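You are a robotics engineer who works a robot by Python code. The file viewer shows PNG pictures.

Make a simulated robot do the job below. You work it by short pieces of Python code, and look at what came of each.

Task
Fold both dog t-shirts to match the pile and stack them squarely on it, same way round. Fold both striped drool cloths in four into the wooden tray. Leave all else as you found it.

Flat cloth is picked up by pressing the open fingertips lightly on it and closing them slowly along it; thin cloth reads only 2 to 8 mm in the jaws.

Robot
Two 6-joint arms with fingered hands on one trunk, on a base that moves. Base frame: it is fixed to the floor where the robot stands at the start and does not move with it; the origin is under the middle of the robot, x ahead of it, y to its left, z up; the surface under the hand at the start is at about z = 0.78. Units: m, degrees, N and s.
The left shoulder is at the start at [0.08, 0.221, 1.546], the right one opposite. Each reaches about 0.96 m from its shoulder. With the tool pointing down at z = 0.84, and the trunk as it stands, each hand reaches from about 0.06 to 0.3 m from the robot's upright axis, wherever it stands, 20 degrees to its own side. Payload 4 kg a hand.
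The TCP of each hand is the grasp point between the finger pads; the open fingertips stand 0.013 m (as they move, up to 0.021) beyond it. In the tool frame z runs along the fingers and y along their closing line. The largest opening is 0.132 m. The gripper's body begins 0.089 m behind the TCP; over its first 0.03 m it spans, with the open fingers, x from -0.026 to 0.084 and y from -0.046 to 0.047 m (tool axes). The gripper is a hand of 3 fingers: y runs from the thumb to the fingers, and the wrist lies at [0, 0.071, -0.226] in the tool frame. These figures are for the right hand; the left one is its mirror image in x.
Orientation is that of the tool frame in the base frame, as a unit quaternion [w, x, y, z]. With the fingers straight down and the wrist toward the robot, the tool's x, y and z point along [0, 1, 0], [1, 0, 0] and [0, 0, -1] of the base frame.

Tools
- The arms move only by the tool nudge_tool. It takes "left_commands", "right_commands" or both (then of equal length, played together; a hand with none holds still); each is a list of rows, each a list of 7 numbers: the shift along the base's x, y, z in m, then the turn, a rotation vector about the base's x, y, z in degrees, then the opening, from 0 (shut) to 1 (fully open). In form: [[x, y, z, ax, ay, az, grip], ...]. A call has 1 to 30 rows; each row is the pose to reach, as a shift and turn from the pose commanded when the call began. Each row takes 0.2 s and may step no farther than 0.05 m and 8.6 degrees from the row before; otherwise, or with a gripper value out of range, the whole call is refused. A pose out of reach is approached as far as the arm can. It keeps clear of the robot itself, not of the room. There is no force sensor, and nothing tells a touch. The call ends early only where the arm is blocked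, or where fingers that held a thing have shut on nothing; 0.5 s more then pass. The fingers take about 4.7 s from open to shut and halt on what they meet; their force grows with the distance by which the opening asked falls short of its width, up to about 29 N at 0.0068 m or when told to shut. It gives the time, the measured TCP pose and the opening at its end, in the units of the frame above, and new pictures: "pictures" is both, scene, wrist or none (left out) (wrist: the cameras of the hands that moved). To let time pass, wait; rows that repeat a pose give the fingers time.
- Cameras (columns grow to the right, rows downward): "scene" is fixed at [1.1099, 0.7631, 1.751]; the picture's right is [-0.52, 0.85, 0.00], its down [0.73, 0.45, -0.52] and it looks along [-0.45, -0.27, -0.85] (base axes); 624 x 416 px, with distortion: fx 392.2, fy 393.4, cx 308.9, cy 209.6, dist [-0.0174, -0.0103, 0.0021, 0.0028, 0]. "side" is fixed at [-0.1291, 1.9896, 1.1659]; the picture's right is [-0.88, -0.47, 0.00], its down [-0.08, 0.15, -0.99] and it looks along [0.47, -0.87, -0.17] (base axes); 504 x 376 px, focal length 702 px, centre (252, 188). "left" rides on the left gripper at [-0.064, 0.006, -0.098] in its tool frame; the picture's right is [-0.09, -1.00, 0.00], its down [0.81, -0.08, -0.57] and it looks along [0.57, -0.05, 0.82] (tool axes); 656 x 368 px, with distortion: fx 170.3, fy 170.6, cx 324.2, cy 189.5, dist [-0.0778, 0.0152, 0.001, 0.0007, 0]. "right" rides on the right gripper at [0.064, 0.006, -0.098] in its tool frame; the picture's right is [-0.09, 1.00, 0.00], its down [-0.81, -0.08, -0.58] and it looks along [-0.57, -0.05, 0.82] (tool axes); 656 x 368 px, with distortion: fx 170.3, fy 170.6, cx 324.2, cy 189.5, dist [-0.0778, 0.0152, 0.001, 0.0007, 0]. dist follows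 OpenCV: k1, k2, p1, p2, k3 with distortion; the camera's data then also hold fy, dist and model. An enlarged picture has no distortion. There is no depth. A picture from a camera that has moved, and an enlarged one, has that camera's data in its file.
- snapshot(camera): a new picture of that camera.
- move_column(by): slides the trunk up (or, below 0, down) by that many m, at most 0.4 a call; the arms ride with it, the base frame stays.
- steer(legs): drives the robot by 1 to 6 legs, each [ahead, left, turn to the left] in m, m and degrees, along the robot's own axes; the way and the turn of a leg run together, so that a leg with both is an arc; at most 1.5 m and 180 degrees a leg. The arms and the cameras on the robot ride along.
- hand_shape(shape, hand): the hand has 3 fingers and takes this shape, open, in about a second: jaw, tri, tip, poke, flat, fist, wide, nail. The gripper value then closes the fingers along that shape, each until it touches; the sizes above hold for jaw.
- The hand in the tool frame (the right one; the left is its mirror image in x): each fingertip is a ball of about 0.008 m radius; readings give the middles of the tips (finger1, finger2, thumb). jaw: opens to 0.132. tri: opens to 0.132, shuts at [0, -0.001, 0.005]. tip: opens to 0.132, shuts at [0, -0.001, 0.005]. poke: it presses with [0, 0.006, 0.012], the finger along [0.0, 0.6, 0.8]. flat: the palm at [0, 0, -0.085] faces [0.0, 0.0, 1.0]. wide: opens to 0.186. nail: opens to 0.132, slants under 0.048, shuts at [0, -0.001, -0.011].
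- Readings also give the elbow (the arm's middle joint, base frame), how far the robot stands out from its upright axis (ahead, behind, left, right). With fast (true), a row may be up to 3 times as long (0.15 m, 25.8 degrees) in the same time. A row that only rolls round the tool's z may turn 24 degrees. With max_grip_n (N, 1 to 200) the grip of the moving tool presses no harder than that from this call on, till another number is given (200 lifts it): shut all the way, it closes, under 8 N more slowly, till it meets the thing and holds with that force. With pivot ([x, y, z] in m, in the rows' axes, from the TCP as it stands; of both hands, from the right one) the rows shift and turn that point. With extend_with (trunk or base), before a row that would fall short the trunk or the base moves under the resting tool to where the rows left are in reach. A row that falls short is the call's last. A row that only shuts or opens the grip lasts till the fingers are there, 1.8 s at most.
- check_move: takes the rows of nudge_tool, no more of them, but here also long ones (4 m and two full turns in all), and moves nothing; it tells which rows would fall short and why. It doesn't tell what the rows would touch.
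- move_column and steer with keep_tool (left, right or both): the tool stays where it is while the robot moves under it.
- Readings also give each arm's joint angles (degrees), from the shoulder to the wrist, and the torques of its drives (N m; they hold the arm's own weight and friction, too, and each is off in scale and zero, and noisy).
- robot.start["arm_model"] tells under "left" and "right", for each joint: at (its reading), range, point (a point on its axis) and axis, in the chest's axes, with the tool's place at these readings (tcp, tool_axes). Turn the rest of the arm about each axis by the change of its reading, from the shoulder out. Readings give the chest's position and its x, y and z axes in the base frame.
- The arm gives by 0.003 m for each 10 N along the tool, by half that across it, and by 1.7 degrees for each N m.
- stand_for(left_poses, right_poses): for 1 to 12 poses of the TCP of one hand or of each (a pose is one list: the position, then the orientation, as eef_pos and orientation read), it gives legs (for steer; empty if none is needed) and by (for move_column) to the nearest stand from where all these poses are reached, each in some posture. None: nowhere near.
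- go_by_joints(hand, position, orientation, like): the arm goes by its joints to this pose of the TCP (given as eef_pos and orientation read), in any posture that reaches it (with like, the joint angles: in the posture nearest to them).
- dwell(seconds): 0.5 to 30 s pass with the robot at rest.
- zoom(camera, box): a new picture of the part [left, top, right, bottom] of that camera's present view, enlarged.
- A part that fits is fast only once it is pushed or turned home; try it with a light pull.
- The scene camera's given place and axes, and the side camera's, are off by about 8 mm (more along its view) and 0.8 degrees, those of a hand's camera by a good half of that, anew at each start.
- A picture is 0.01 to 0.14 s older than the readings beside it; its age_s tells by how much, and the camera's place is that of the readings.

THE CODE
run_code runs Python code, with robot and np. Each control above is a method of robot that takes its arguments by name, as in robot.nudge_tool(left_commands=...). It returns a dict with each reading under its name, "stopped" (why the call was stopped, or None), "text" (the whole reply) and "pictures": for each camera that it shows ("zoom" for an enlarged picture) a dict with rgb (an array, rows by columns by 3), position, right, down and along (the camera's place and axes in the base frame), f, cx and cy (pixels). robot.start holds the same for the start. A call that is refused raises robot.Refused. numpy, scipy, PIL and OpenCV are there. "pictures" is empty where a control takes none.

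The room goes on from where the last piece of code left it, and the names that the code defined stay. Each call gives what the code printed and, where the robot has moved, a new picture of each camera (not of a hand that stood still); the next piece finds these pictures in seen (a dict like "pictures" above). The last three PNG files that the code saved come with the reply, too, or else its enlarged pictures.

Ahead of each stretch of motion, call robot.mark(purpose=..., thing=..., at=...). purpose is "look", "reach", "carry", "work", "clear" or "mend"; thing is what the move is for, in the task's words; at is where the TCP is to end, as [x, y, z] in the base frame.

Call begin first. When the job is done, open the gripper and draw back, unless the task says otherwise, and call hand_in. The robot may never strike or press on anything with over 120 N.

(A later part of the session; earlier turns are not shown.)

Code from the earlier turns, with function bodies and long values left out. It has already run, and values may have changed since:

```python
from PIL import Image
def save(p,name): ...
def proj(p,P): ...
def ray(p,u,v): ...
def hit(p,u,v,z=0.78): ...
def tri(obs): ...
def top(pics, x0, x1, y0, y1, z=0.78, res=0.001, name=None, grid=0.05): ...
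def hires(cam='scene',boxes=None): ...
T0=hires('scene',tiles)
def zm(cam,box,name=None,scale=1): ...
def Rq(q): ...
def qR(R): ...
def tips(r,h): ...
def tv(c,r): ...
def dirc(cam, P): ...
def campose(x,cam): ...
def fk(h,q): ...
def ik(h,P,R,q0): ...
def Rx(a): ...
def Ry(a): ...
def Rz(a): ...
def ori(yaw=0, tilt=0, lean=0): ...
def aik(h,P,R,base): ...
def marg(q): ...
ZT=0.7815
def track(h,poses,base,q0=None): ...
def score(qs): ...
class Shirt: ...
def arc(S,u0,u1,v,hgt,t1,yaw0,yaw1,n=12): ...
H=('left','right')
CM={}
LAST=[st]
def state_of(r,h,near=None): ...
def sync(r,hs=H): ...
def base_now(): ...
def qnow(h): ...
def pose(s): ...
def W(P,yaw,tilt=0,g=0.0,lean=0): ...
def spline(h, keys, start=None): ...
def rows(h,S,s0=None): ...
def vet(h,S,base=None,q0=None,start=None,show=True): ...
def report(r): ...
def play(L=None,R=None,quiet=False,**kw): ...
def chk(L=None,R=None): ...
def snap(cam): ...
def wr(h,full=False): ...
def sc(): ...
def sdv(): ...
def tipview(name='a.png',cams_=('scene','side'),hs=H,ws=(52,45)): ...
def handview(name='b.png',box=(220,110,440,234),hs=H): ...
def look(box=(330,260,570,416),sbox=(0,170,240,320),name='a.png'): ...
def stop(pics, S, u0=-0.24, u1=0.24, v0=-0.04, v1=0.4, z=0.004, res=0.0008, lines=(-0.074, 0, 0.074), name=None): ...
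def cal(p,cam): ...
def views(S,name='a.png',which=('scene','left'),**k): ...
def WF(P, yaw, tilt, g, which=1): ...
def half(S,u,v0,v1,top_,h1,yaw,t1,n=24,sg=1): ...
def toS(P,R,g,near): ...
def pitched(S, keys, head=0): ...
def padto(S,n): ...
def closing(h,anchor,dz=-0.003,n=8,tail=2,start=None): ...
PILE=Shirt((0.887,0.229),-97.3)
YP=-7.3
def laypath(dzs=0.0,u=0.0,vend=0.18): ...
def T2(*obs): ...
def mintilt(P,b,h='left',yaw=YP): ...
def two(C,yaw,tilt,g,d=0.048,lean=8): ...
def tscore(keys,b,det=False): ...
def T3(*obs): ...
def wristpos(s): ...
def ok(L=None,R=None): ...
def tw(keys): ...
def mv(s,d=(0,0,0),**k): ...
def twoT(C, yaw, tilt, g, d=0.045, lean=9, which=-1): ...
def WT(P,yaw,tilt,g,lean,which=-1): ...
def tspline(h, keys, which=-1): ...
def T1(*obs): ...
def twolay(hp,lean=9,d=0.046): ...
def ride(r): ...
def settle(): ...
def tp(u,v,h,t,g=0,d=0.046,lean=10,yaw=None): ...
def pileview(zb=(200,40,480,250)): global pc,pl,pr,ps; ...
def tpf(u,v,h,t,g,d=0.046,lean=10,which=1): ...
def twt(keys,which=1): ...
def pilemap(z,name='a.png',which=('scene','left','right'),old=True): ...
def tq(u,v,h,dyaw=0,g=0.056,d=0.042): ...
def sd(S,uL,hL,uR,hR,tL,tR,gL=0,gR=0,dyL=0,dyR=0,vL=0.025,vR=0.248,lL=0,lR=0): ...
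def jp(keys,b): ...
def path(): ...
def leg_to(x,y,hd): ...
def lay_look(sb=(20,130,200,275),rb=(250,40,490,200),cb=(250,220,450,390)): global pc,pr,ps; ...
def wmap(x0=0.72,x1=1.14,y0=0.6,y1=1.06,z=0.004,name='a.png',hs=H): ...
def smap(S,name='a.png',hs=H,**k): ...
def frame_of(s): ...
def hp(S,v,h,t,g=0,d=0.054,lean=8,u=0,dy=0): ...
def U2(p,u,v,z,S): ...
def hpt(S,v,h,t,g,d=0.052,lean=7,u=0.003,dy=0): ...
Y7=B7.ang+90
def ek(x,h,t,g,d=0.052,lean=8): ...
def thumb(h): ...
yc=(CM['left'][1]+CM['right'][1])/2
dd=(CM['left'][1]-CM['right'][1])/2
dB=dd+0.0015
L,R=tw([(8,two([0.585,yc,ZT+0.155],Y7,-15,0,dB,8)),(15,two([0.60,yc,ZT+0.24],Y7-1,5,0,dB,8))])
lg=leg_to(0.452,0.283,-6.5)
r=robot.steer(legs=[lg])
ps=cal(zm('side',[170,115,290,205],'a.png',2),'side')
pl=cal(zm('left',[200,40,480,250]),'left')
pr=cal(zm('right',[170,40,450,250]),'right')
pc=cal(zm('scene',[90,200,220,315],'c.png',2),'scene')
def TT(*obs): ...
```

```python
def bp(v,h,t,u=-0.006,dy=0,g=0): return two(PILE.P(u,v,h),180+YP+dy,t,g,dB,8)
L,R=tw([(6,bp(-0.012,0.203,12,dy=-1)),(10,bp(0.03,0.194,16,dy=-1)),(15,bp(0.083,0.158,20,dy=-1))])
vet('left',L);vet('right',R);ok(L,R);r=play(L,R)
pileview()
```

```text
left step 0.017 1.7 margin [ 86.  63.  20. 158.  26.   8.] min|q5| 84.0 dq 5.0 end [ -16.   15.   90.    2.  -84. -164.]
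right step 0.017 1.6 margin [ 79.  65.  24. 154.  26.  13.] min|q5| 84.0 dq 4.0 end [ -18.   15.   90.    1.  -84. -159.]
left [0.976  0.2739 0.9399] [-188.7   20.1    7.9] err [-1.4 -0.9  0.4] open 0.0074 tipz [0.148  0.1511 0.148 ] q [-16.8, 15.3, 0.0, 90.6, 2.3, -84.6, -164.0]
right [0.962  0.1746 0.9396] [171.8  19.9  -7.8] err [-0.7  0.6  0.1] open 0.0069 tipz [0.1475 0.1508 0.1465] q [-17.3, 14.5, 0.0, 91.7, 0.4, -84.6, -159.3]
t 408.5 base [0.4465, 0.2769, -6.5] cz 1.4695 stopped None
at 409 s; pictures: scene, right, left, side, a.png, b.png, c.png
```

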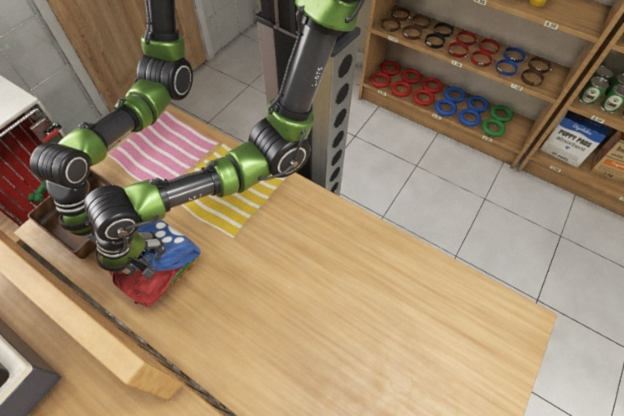

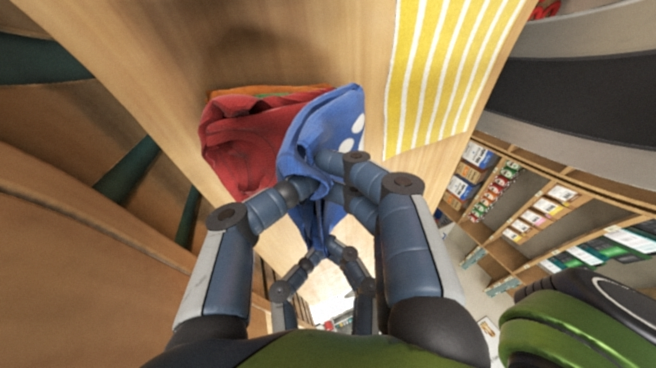

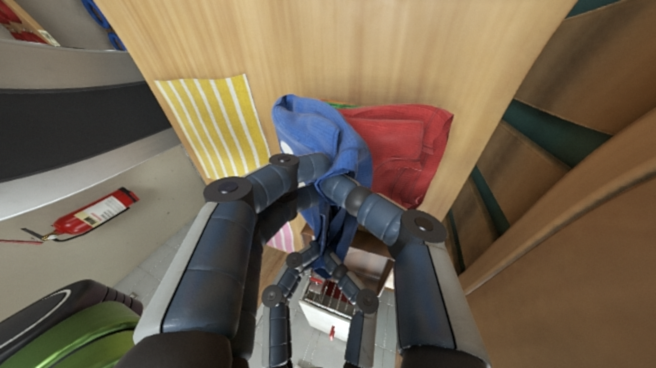

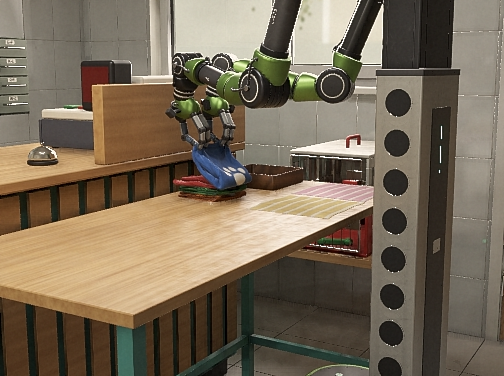

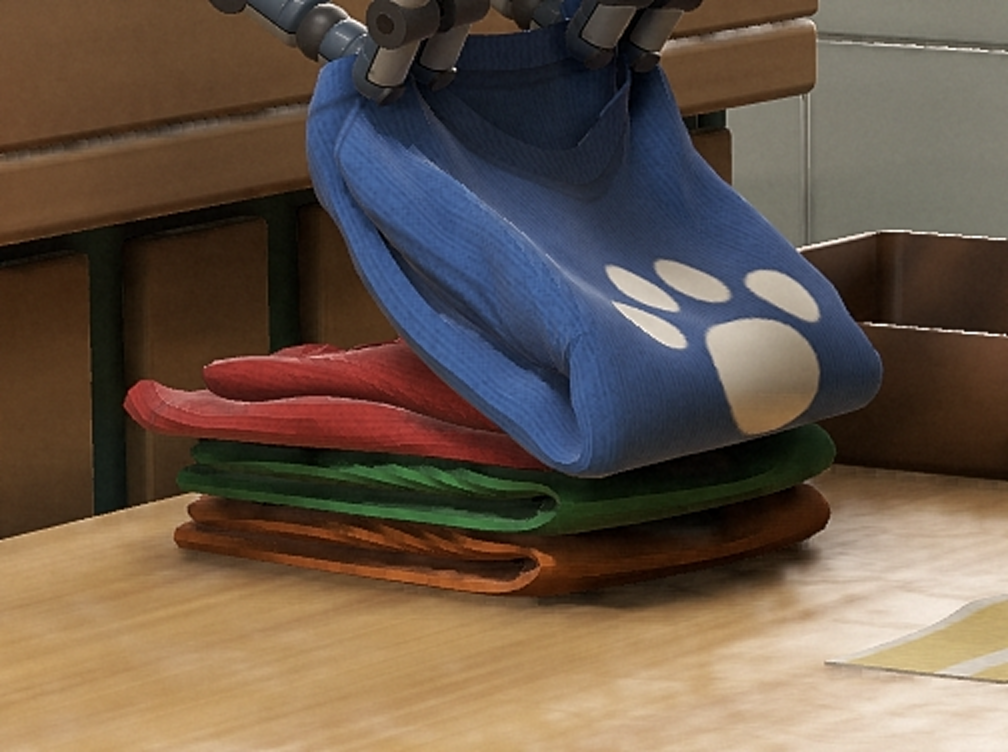

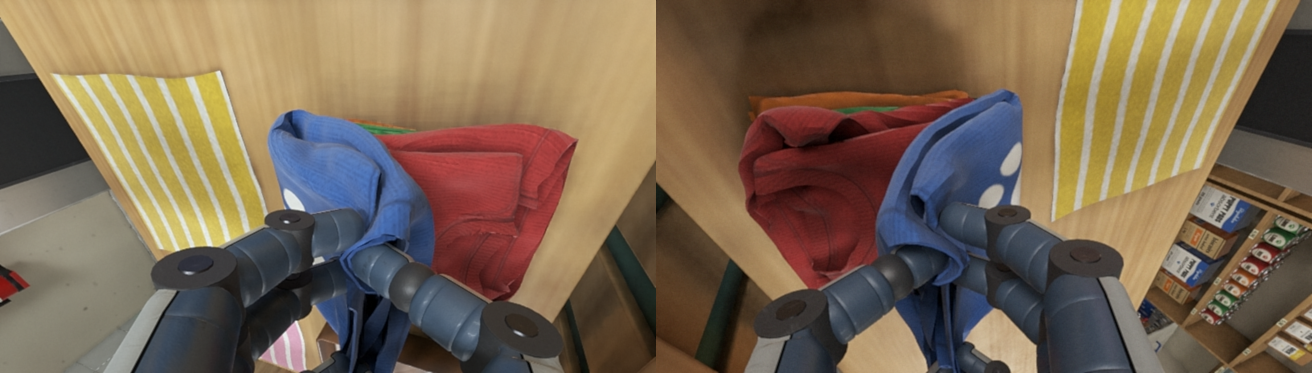

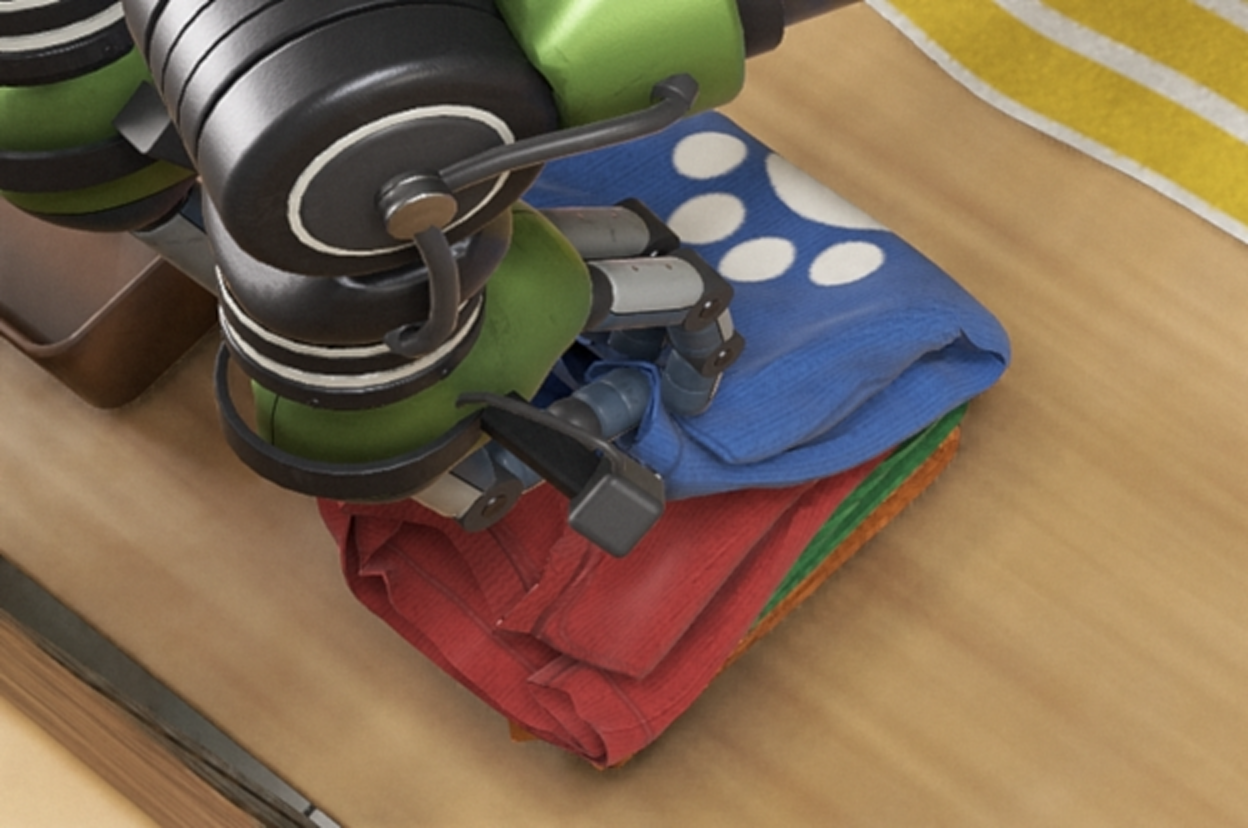

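```python
print('blue L corner',TT((ps,295,228),(pl,280,116),(pc,503,181)))
print('blue R corner',TT((ps,439,190),(pr,1015-656,95)),TT((ps,439,190),(pc,357,57)))
print('paw pad centre',TT((ps,381,186),(pc,412,92)))
```

```text
blue L corner (array([-0.076, -0.012]), np.float64(0.05), array([0.0006, 0.0035, 0.0036]))
blue R corner (array([ 0.073, -0.008]), np.float64(0.053), array([0.0015, 0.0015])) (array([ 0.073, -0.01 ]), np.float64(0.054), array([0.0003, 0.0003]))
paw pad centre (array([ 0.012, -0.013]), np.float64(0.065), array([0.0019, 0.0019]))
at 409 s; pictures: none, as the robot has not moved
```

```python
L,R=tw([(5,bp(0.116,0.128,22,dy=-0.5)),(10,bp(0.134,0.096,22,dy=0))])
vet('left',L);vet('right',R);ok(L,R);r=play(L,R)
pileview()
```

```text
left step 0.012 0.6 margin [ 91.  81.  57. 161.  31.   6.] min|q5| 71.0 dq 4.0 end [ -14.   25.   66.    3.  -71. -166.]
right step 0.012 0.6 margin [ 89.  81.  57. 162.  31.   9.] min|q5| 71.0 dq 4.0 end [ -16.   25.   66.    2.  -71. -163.]
left [1.0257 0.268  0.8787] [-187.5   22.2    8. ] err [-1.4 -0.5  1.2] open 0.0074 tipz [0.0871 0.0903 0.0866] q [-15.0, 24.0, 0.0, 67.5, 3.2, -72.1, -165.4]
right [1.0133 0.1679 0.8777] [172.6  21.8  -7.7] err [-0.9  0.5  0.2] open 0.0069 tipz [0.0858 0.0891 0.0844] q [-15.3, 23.5, 0.0, 68.3, 2.0, -72.0, -162.6]
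t 411.7 base [0.4465, 0.2769, -6.5] cz 1.4695 stopped None
at 412 s; pictures: scene, right, left, side, a.png, b.png, c.png
```

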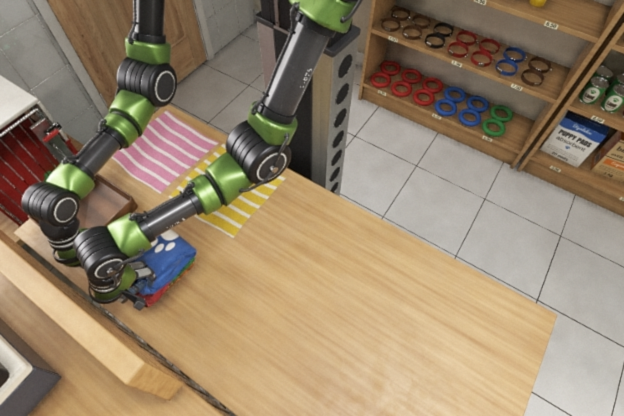

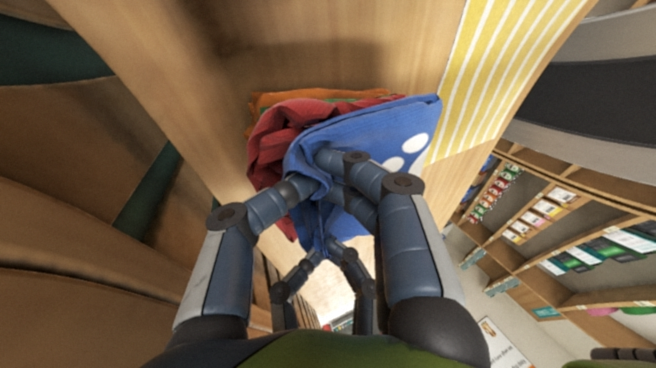

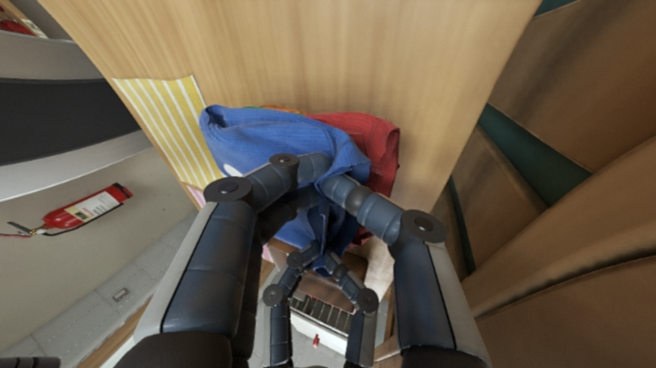

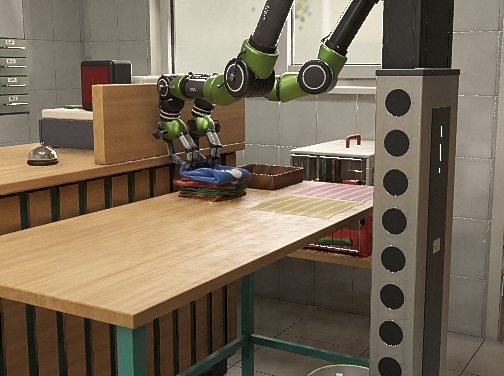

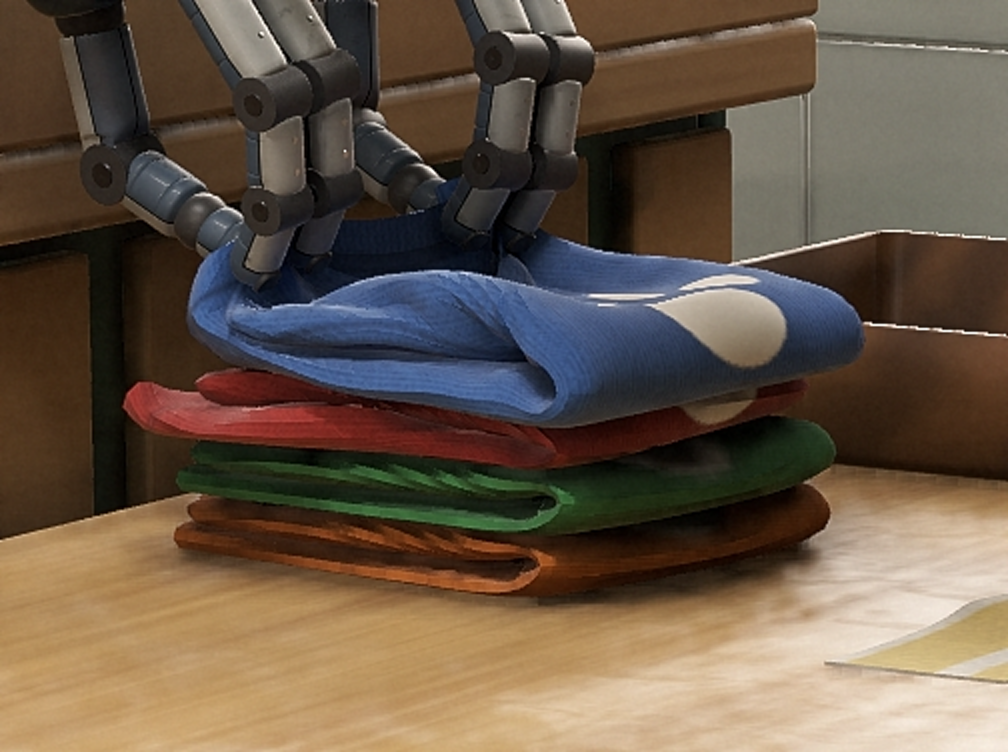

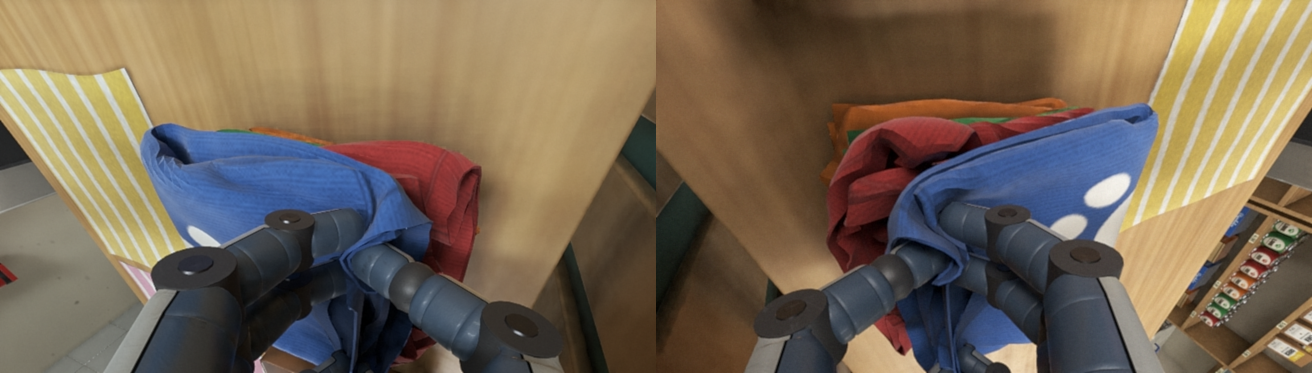

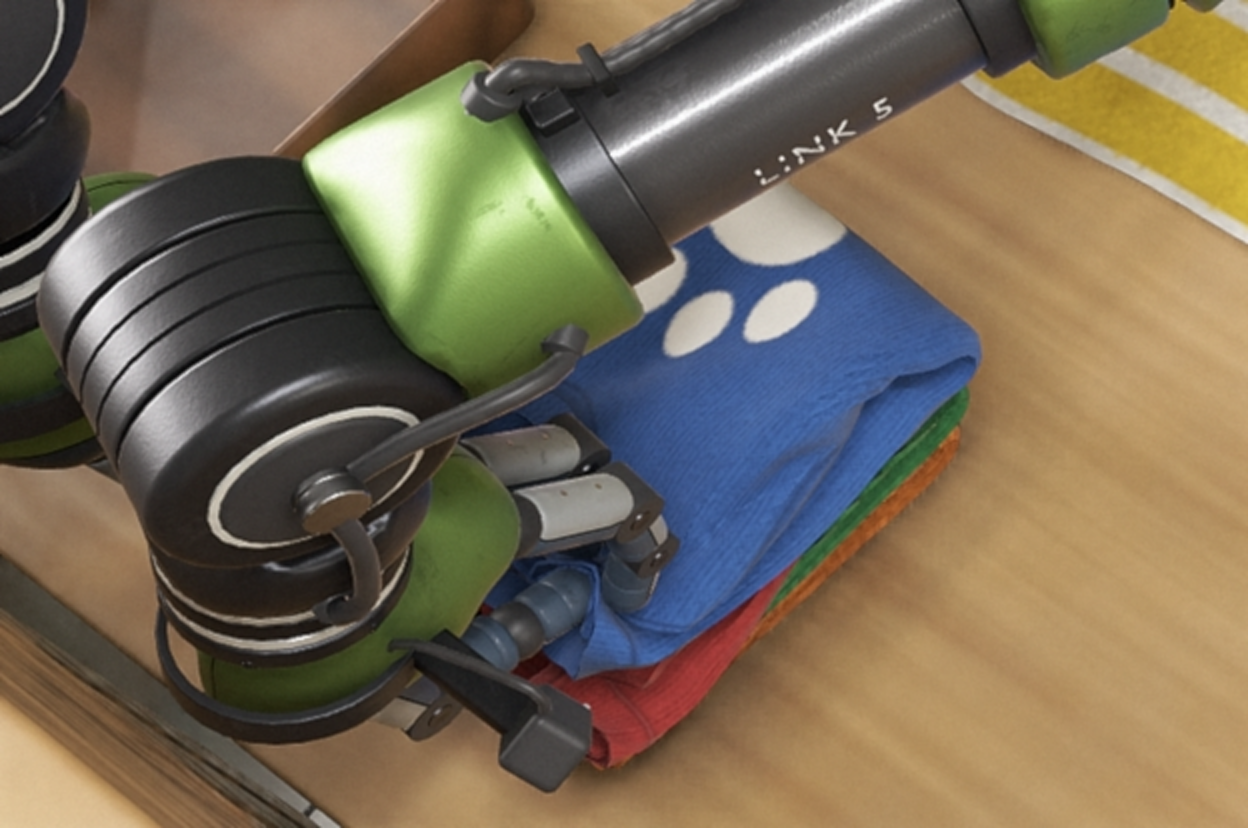

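```python
print('blue L corner',TT((ps,282,202),(pl,146,140),(pc,489,174)))
print('blue R corner',TT((ps,431,169),(pr,1154-656,108)))
print([np.r_[PILE.uv(t),t[2]-ZT].round(3) for h in H for t in tips(LAST[0],h)])
```

```text
blue L corner (array([-0.075, -0.004]), np.float64(0.067), array([0.0032, 0.0047, 0.0017]))
blue R corner (array([ 0.074, -0.002]), np.float64(0.065), array([0.0009, 0.0009]))
[array([-0.068,  0.125,  0.095]), array([-0.045,  0.124,  0.098]), array([-0.055,  0.139,  0.095]), array([0.056, 0.125, 0.094]), array([0.033, 0.125, 0.097]), array([0.044, 0.138, 0.092])]
at 412 s; pictures: none, as the robot has not moved
```

```python
L,R=tw([(3,bp(0.141,0.088,20))])
ok(L,R);play(L,R,quiet=True)
robot.mark(purpose='clear',thing='blue dog t-shirt on the pile',at=PILE.P(-0.056,0.163,0.09).tolist())
def bf(v,h,t,g,u=-0.006,d=None): return twoT(PILE.P(u,v,h),180+YP,t,g,dB if d is None else d,8,1)
L,R=twt([(10,bf(0.132,0.082,0,0.046))])
vet('left',L);vet('right',R);ok(L,R);r=play(L,R)
pileview()
```

```text
left step 0.003 3.0 margin [ 91.  81.  63. 159.  47.   6.] min|q5| 51.0 dq 2.0 end [ -16.   15.   77.   -5.  -51. -160.]
right step 0.003 3.0 margin [ 89.  81.  62. 156.  48.  10.] min|q5| 52.0 dq 2.0 end [ -18.   15.   77.   -8.  -52. -156.]
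left [1.0545 0.2652 0.8696] [-187.5    0.3    8. ] err [-2.  -0.2  1.1] open 0.0458 tipz [0.0734 0.0766 0.0758] q [-16.8, 14.3, 0.0, 78.6, -5.0, -52.6, -159.9]
right [1.0416 0.163  0.869 ] [172.7  -0.2  -7.8] err [-1.8  0.   0.5] open 0.0446 tipz [0.072  0.076  0.0755] q [-17.3, 13.7, 0.0, 79.2, -7.6, -52.6, -156.4]
t 416.0 base [0.4465, 0.2769, -6.5] cz 1.4695 stopped None
at 416 s; pictures: scene, right, left, side, a.png, b.png, c.png
```

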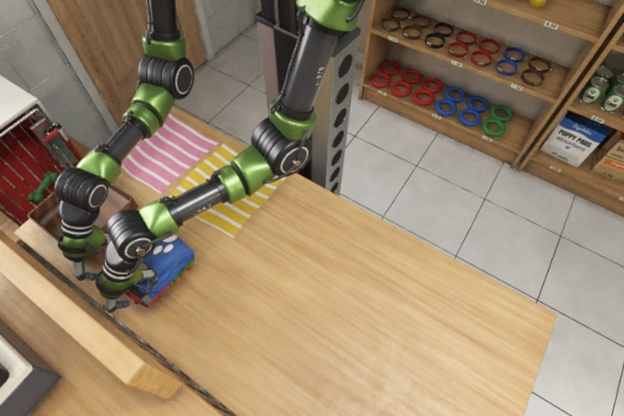

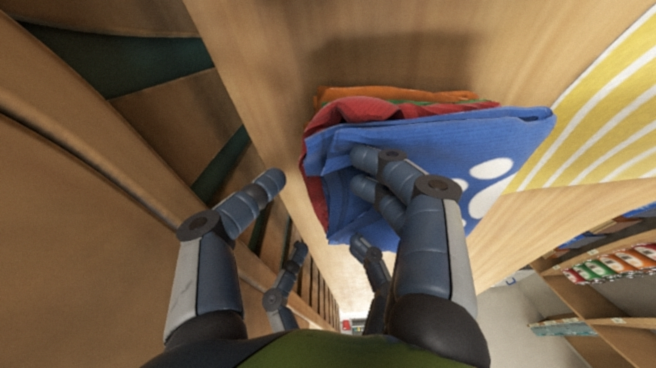

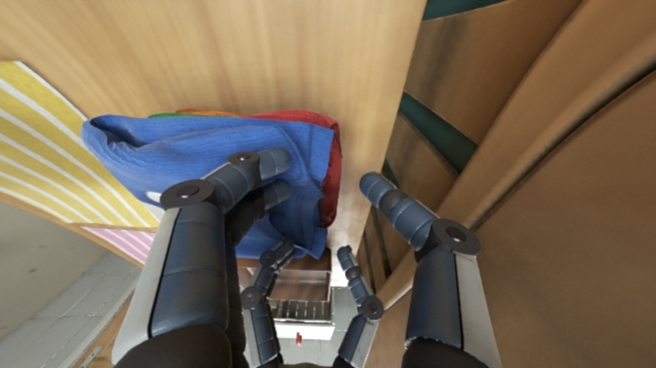

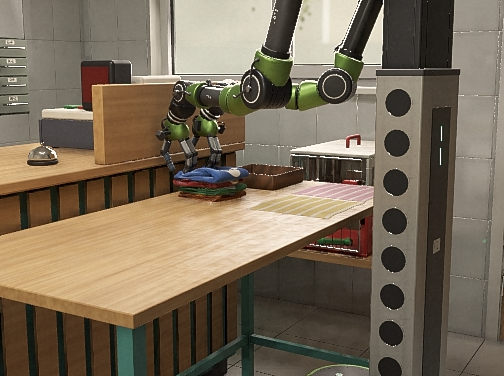

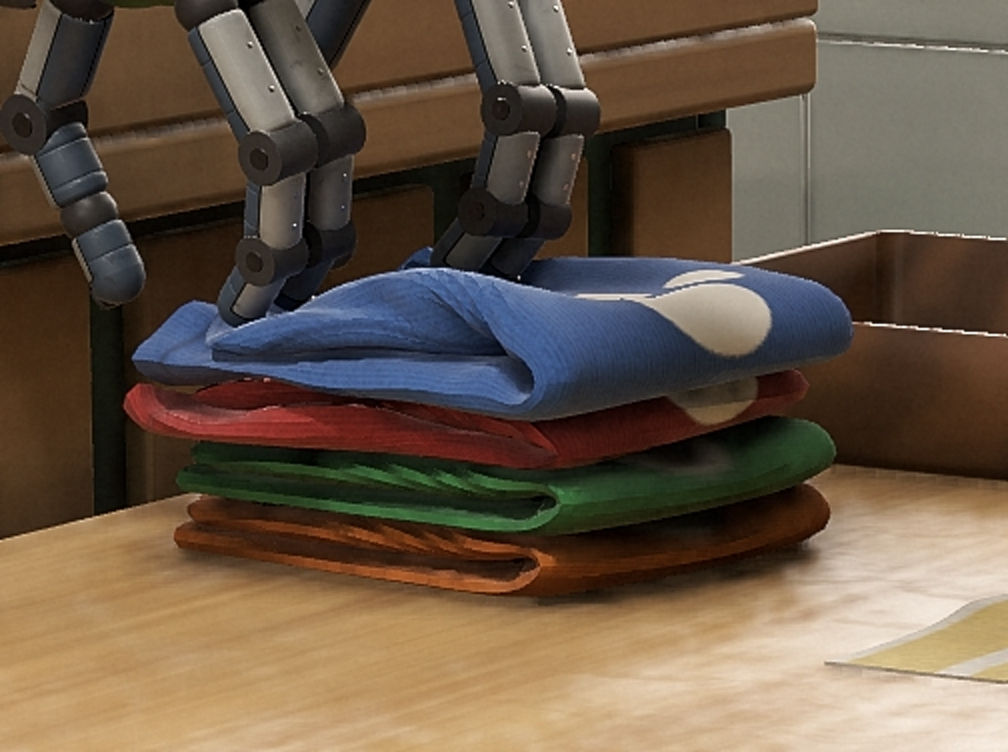

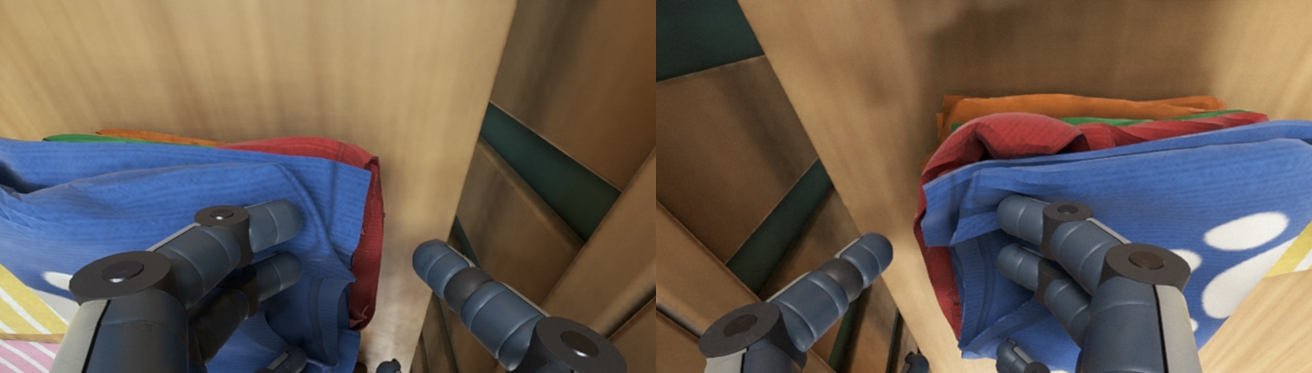

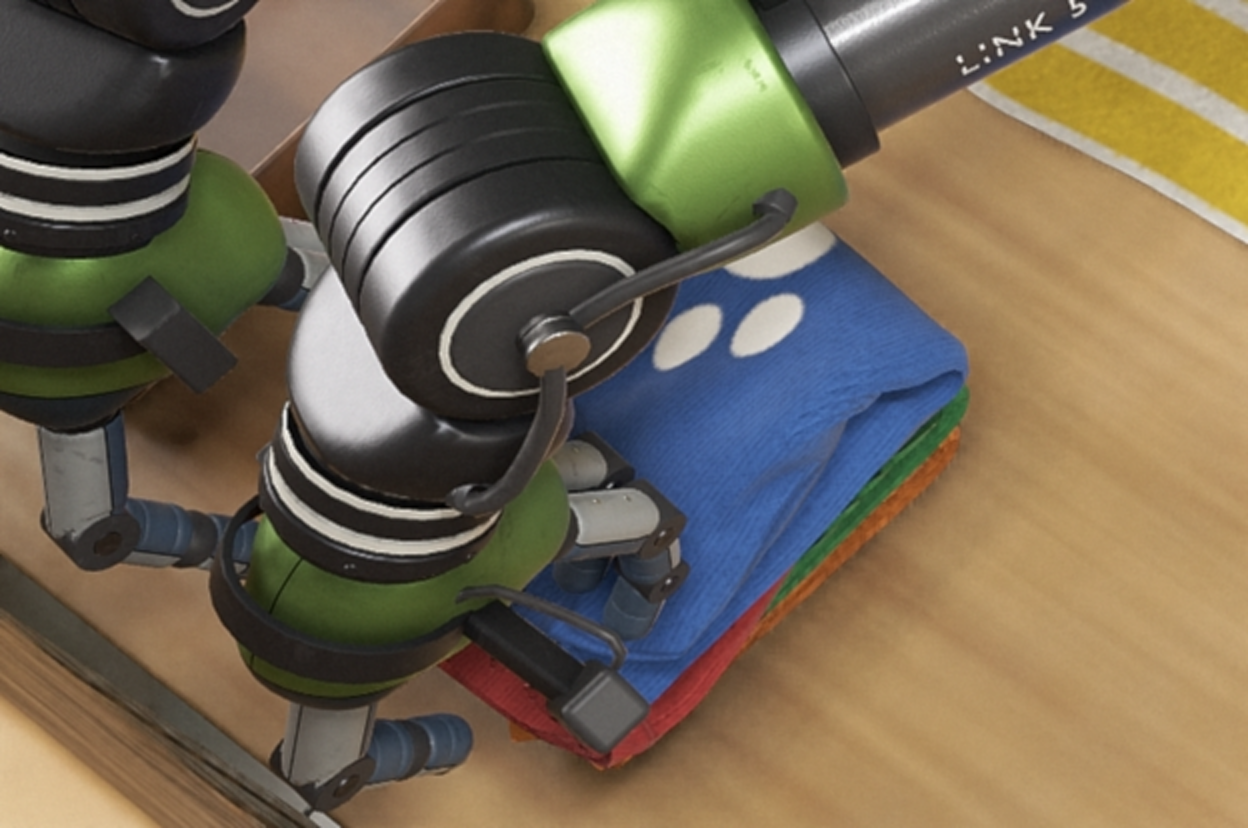

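```python
L,R=twt([(3,bf(0.131,0.115,-1,0.044)),(9,bf(0.02,0.17,-4,0.034,d=0.065))])
vet('left',L);vet('right',R);ok(L,R);r=play(L,R)
pileview();pilemap(0.078,'b.png')
```

```text
left step 0.031 0.7 margin [ 88.  61.  32. 156.  49.  11.] min|q5| 51.0 dq 7.0 end [ -19.   -5.  115.   -8.  -66. -158.]
right step 0.031 0.7 margin [ 84.  62.  33. 152.  48.  16.] min|q5| 52.0 dq 7.0 end [ -23.   -4.  114.  -12.  -67. -153.]
left [0.9391 0.2942 0.9592] [-187.5   -3.9    7.8] err [-1.8 -0.4  1. ] open 0.0354 tipz [0.1616 0.1649 0.1672] q [-20.8, -4.4, 0.0, 115.1, -8.7, -67.0, -157.1]
right [0.9228 0.1639 0.9591] [172.7  -4.3  -8. ] err [-1.3  0.1  0.9] open 0.0362 tipz [0.1617 0.1646 0.1682] q [-22.2, -4.8, 0.0, 115.3, -11.5, -67.1, -153.3]
t 418.3 base [0.4465, 0.2769, -6.5] cz 1.4695 stopped None
at 418 s; pictures: scene, right, left, side, a.png, c.png, b.png
```

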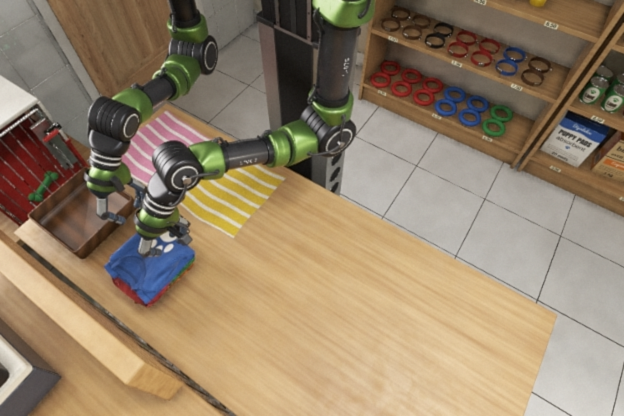

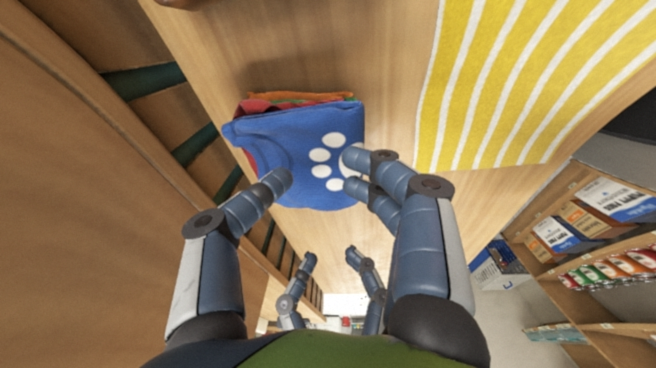

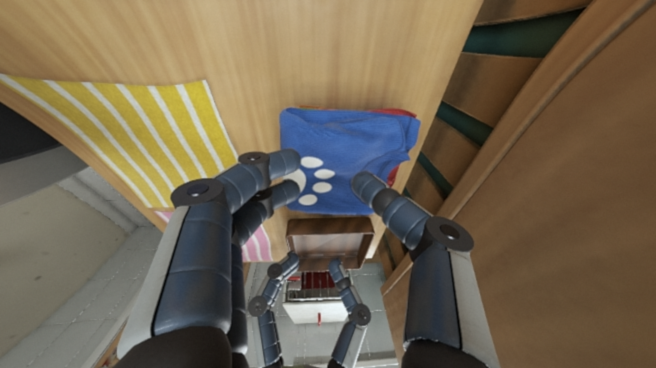

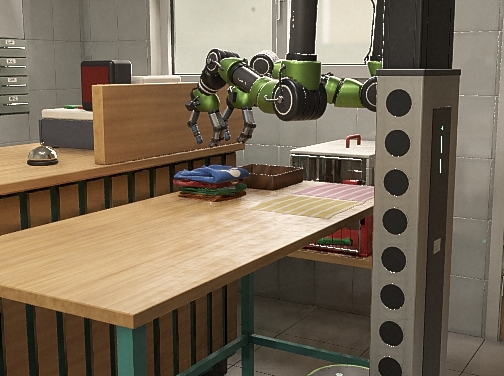

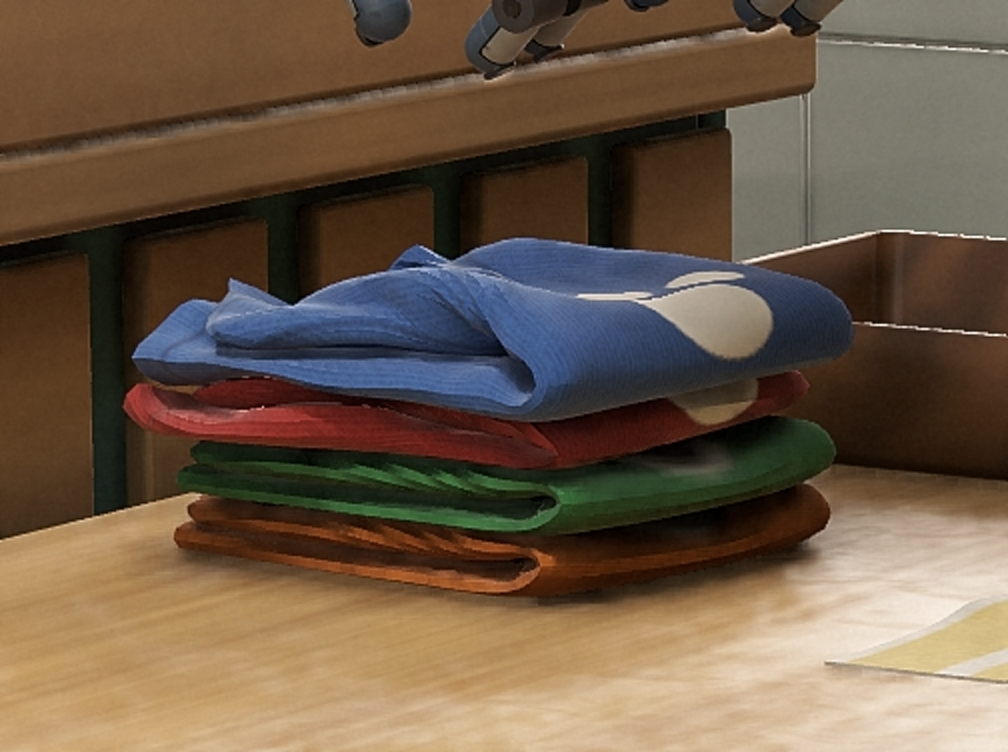

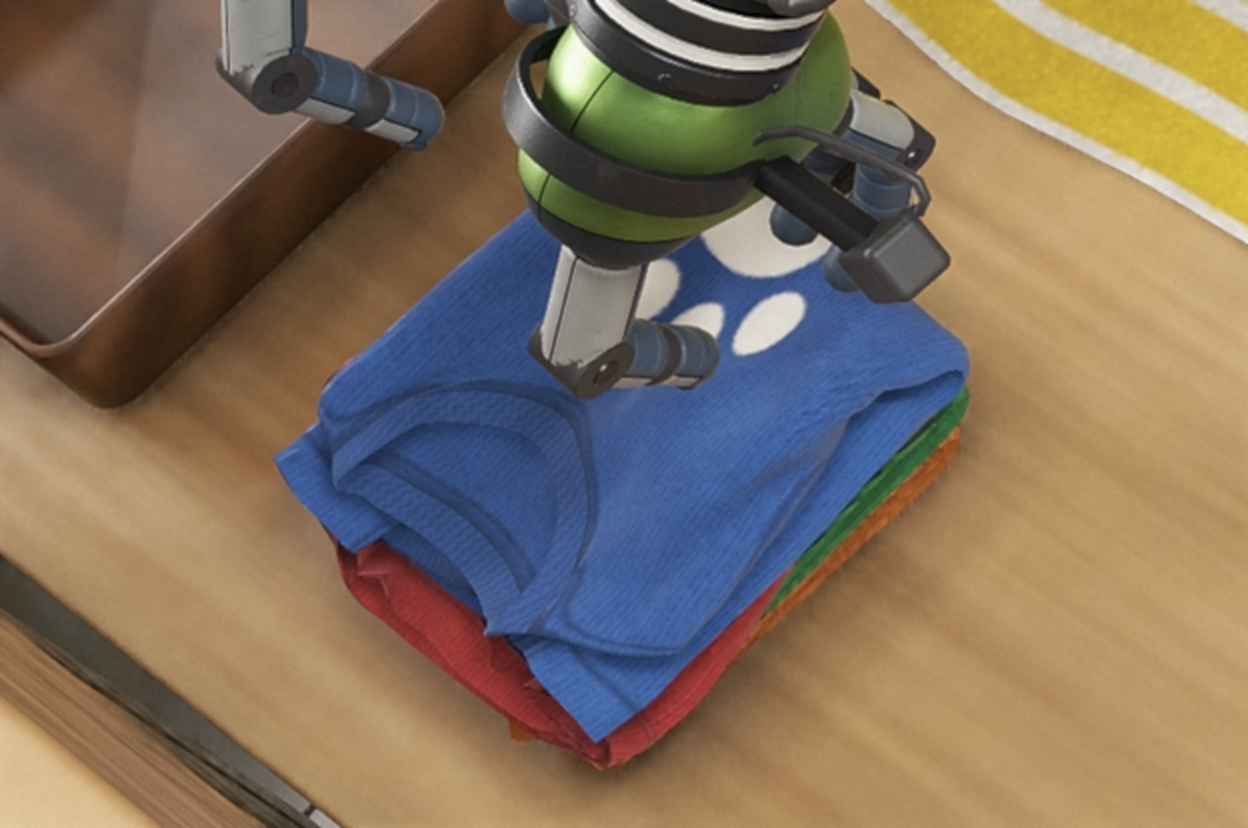

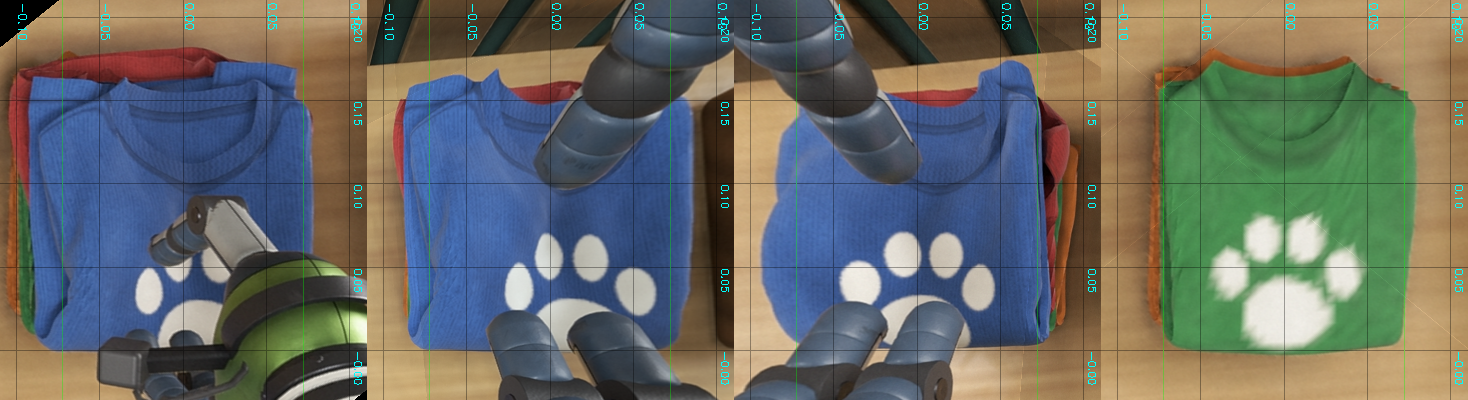

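```python
TS=[cal(p,'scene') for p in T0]
top(TS,0.48,1.1,-0.22,0.38,z=ZT+0.002,res=0.0007,name='a.png')
WL=wr('left');WR=wr('right')
top(WL,0.48,1.1,-0.22,0.38,z=ZT+0.002,res=0.0007,name='b.png');top(WR,0.48,1.1,-0.22,0.38,z=ZT+0.002,res=0.0007,name='c.png')
```

```text
at 418 s; pictures: a.png, b.png, c.png
```

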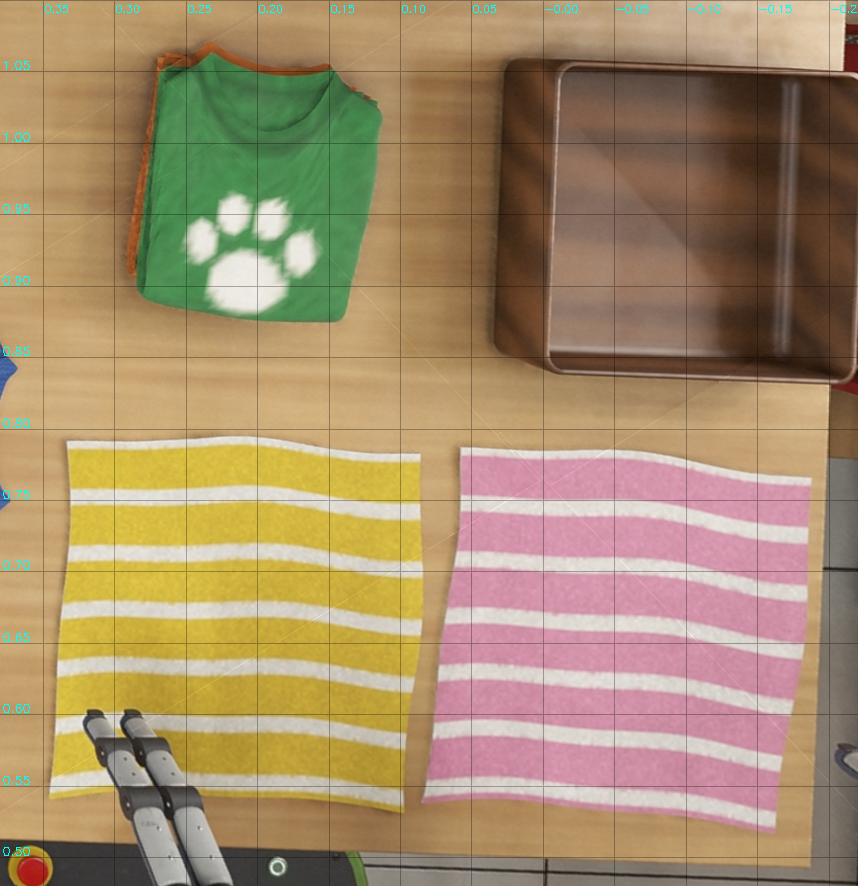

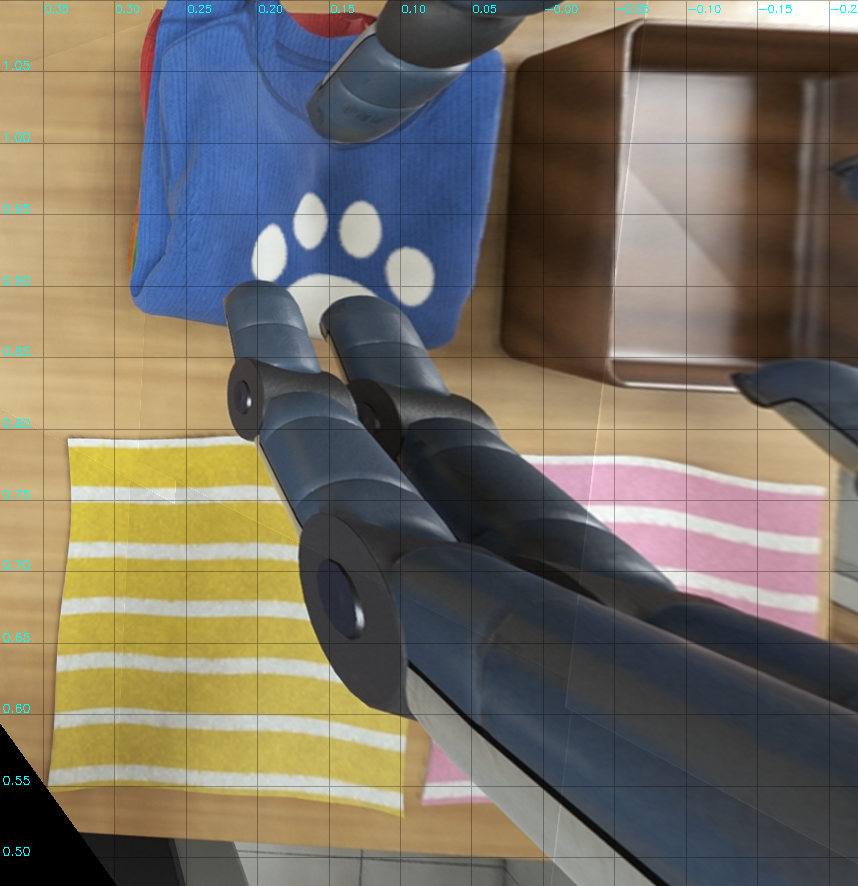

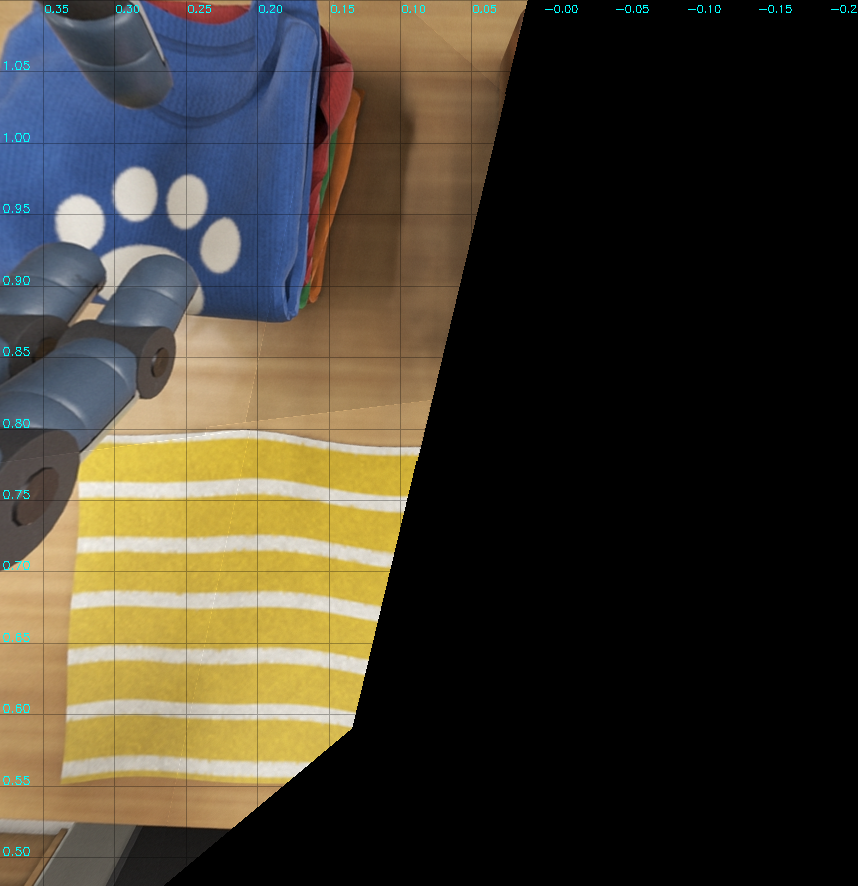

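```python
p0=cal(robot.start['pictures']['side'],'side')
Image.fromarray(p0['rgb'][130:376,230:504]).resize((1096,984)).save('a.png')
pS=cal(robot.snapshot(camera='side')['pictures']['side'],'side')
ps=cal(zm('side',[230,155,315,218],'b.png',2),'side');pc=cal(zm('scene',[15,160,150,265],'c.png',2),'scene')
print('stand leg',hit(pS,413,331,0.0))
```

```text
stand leg [ 0.66658892 -0.99154901  0.        ]
at 418 s; pictures: a.png, b.png, c.png
```

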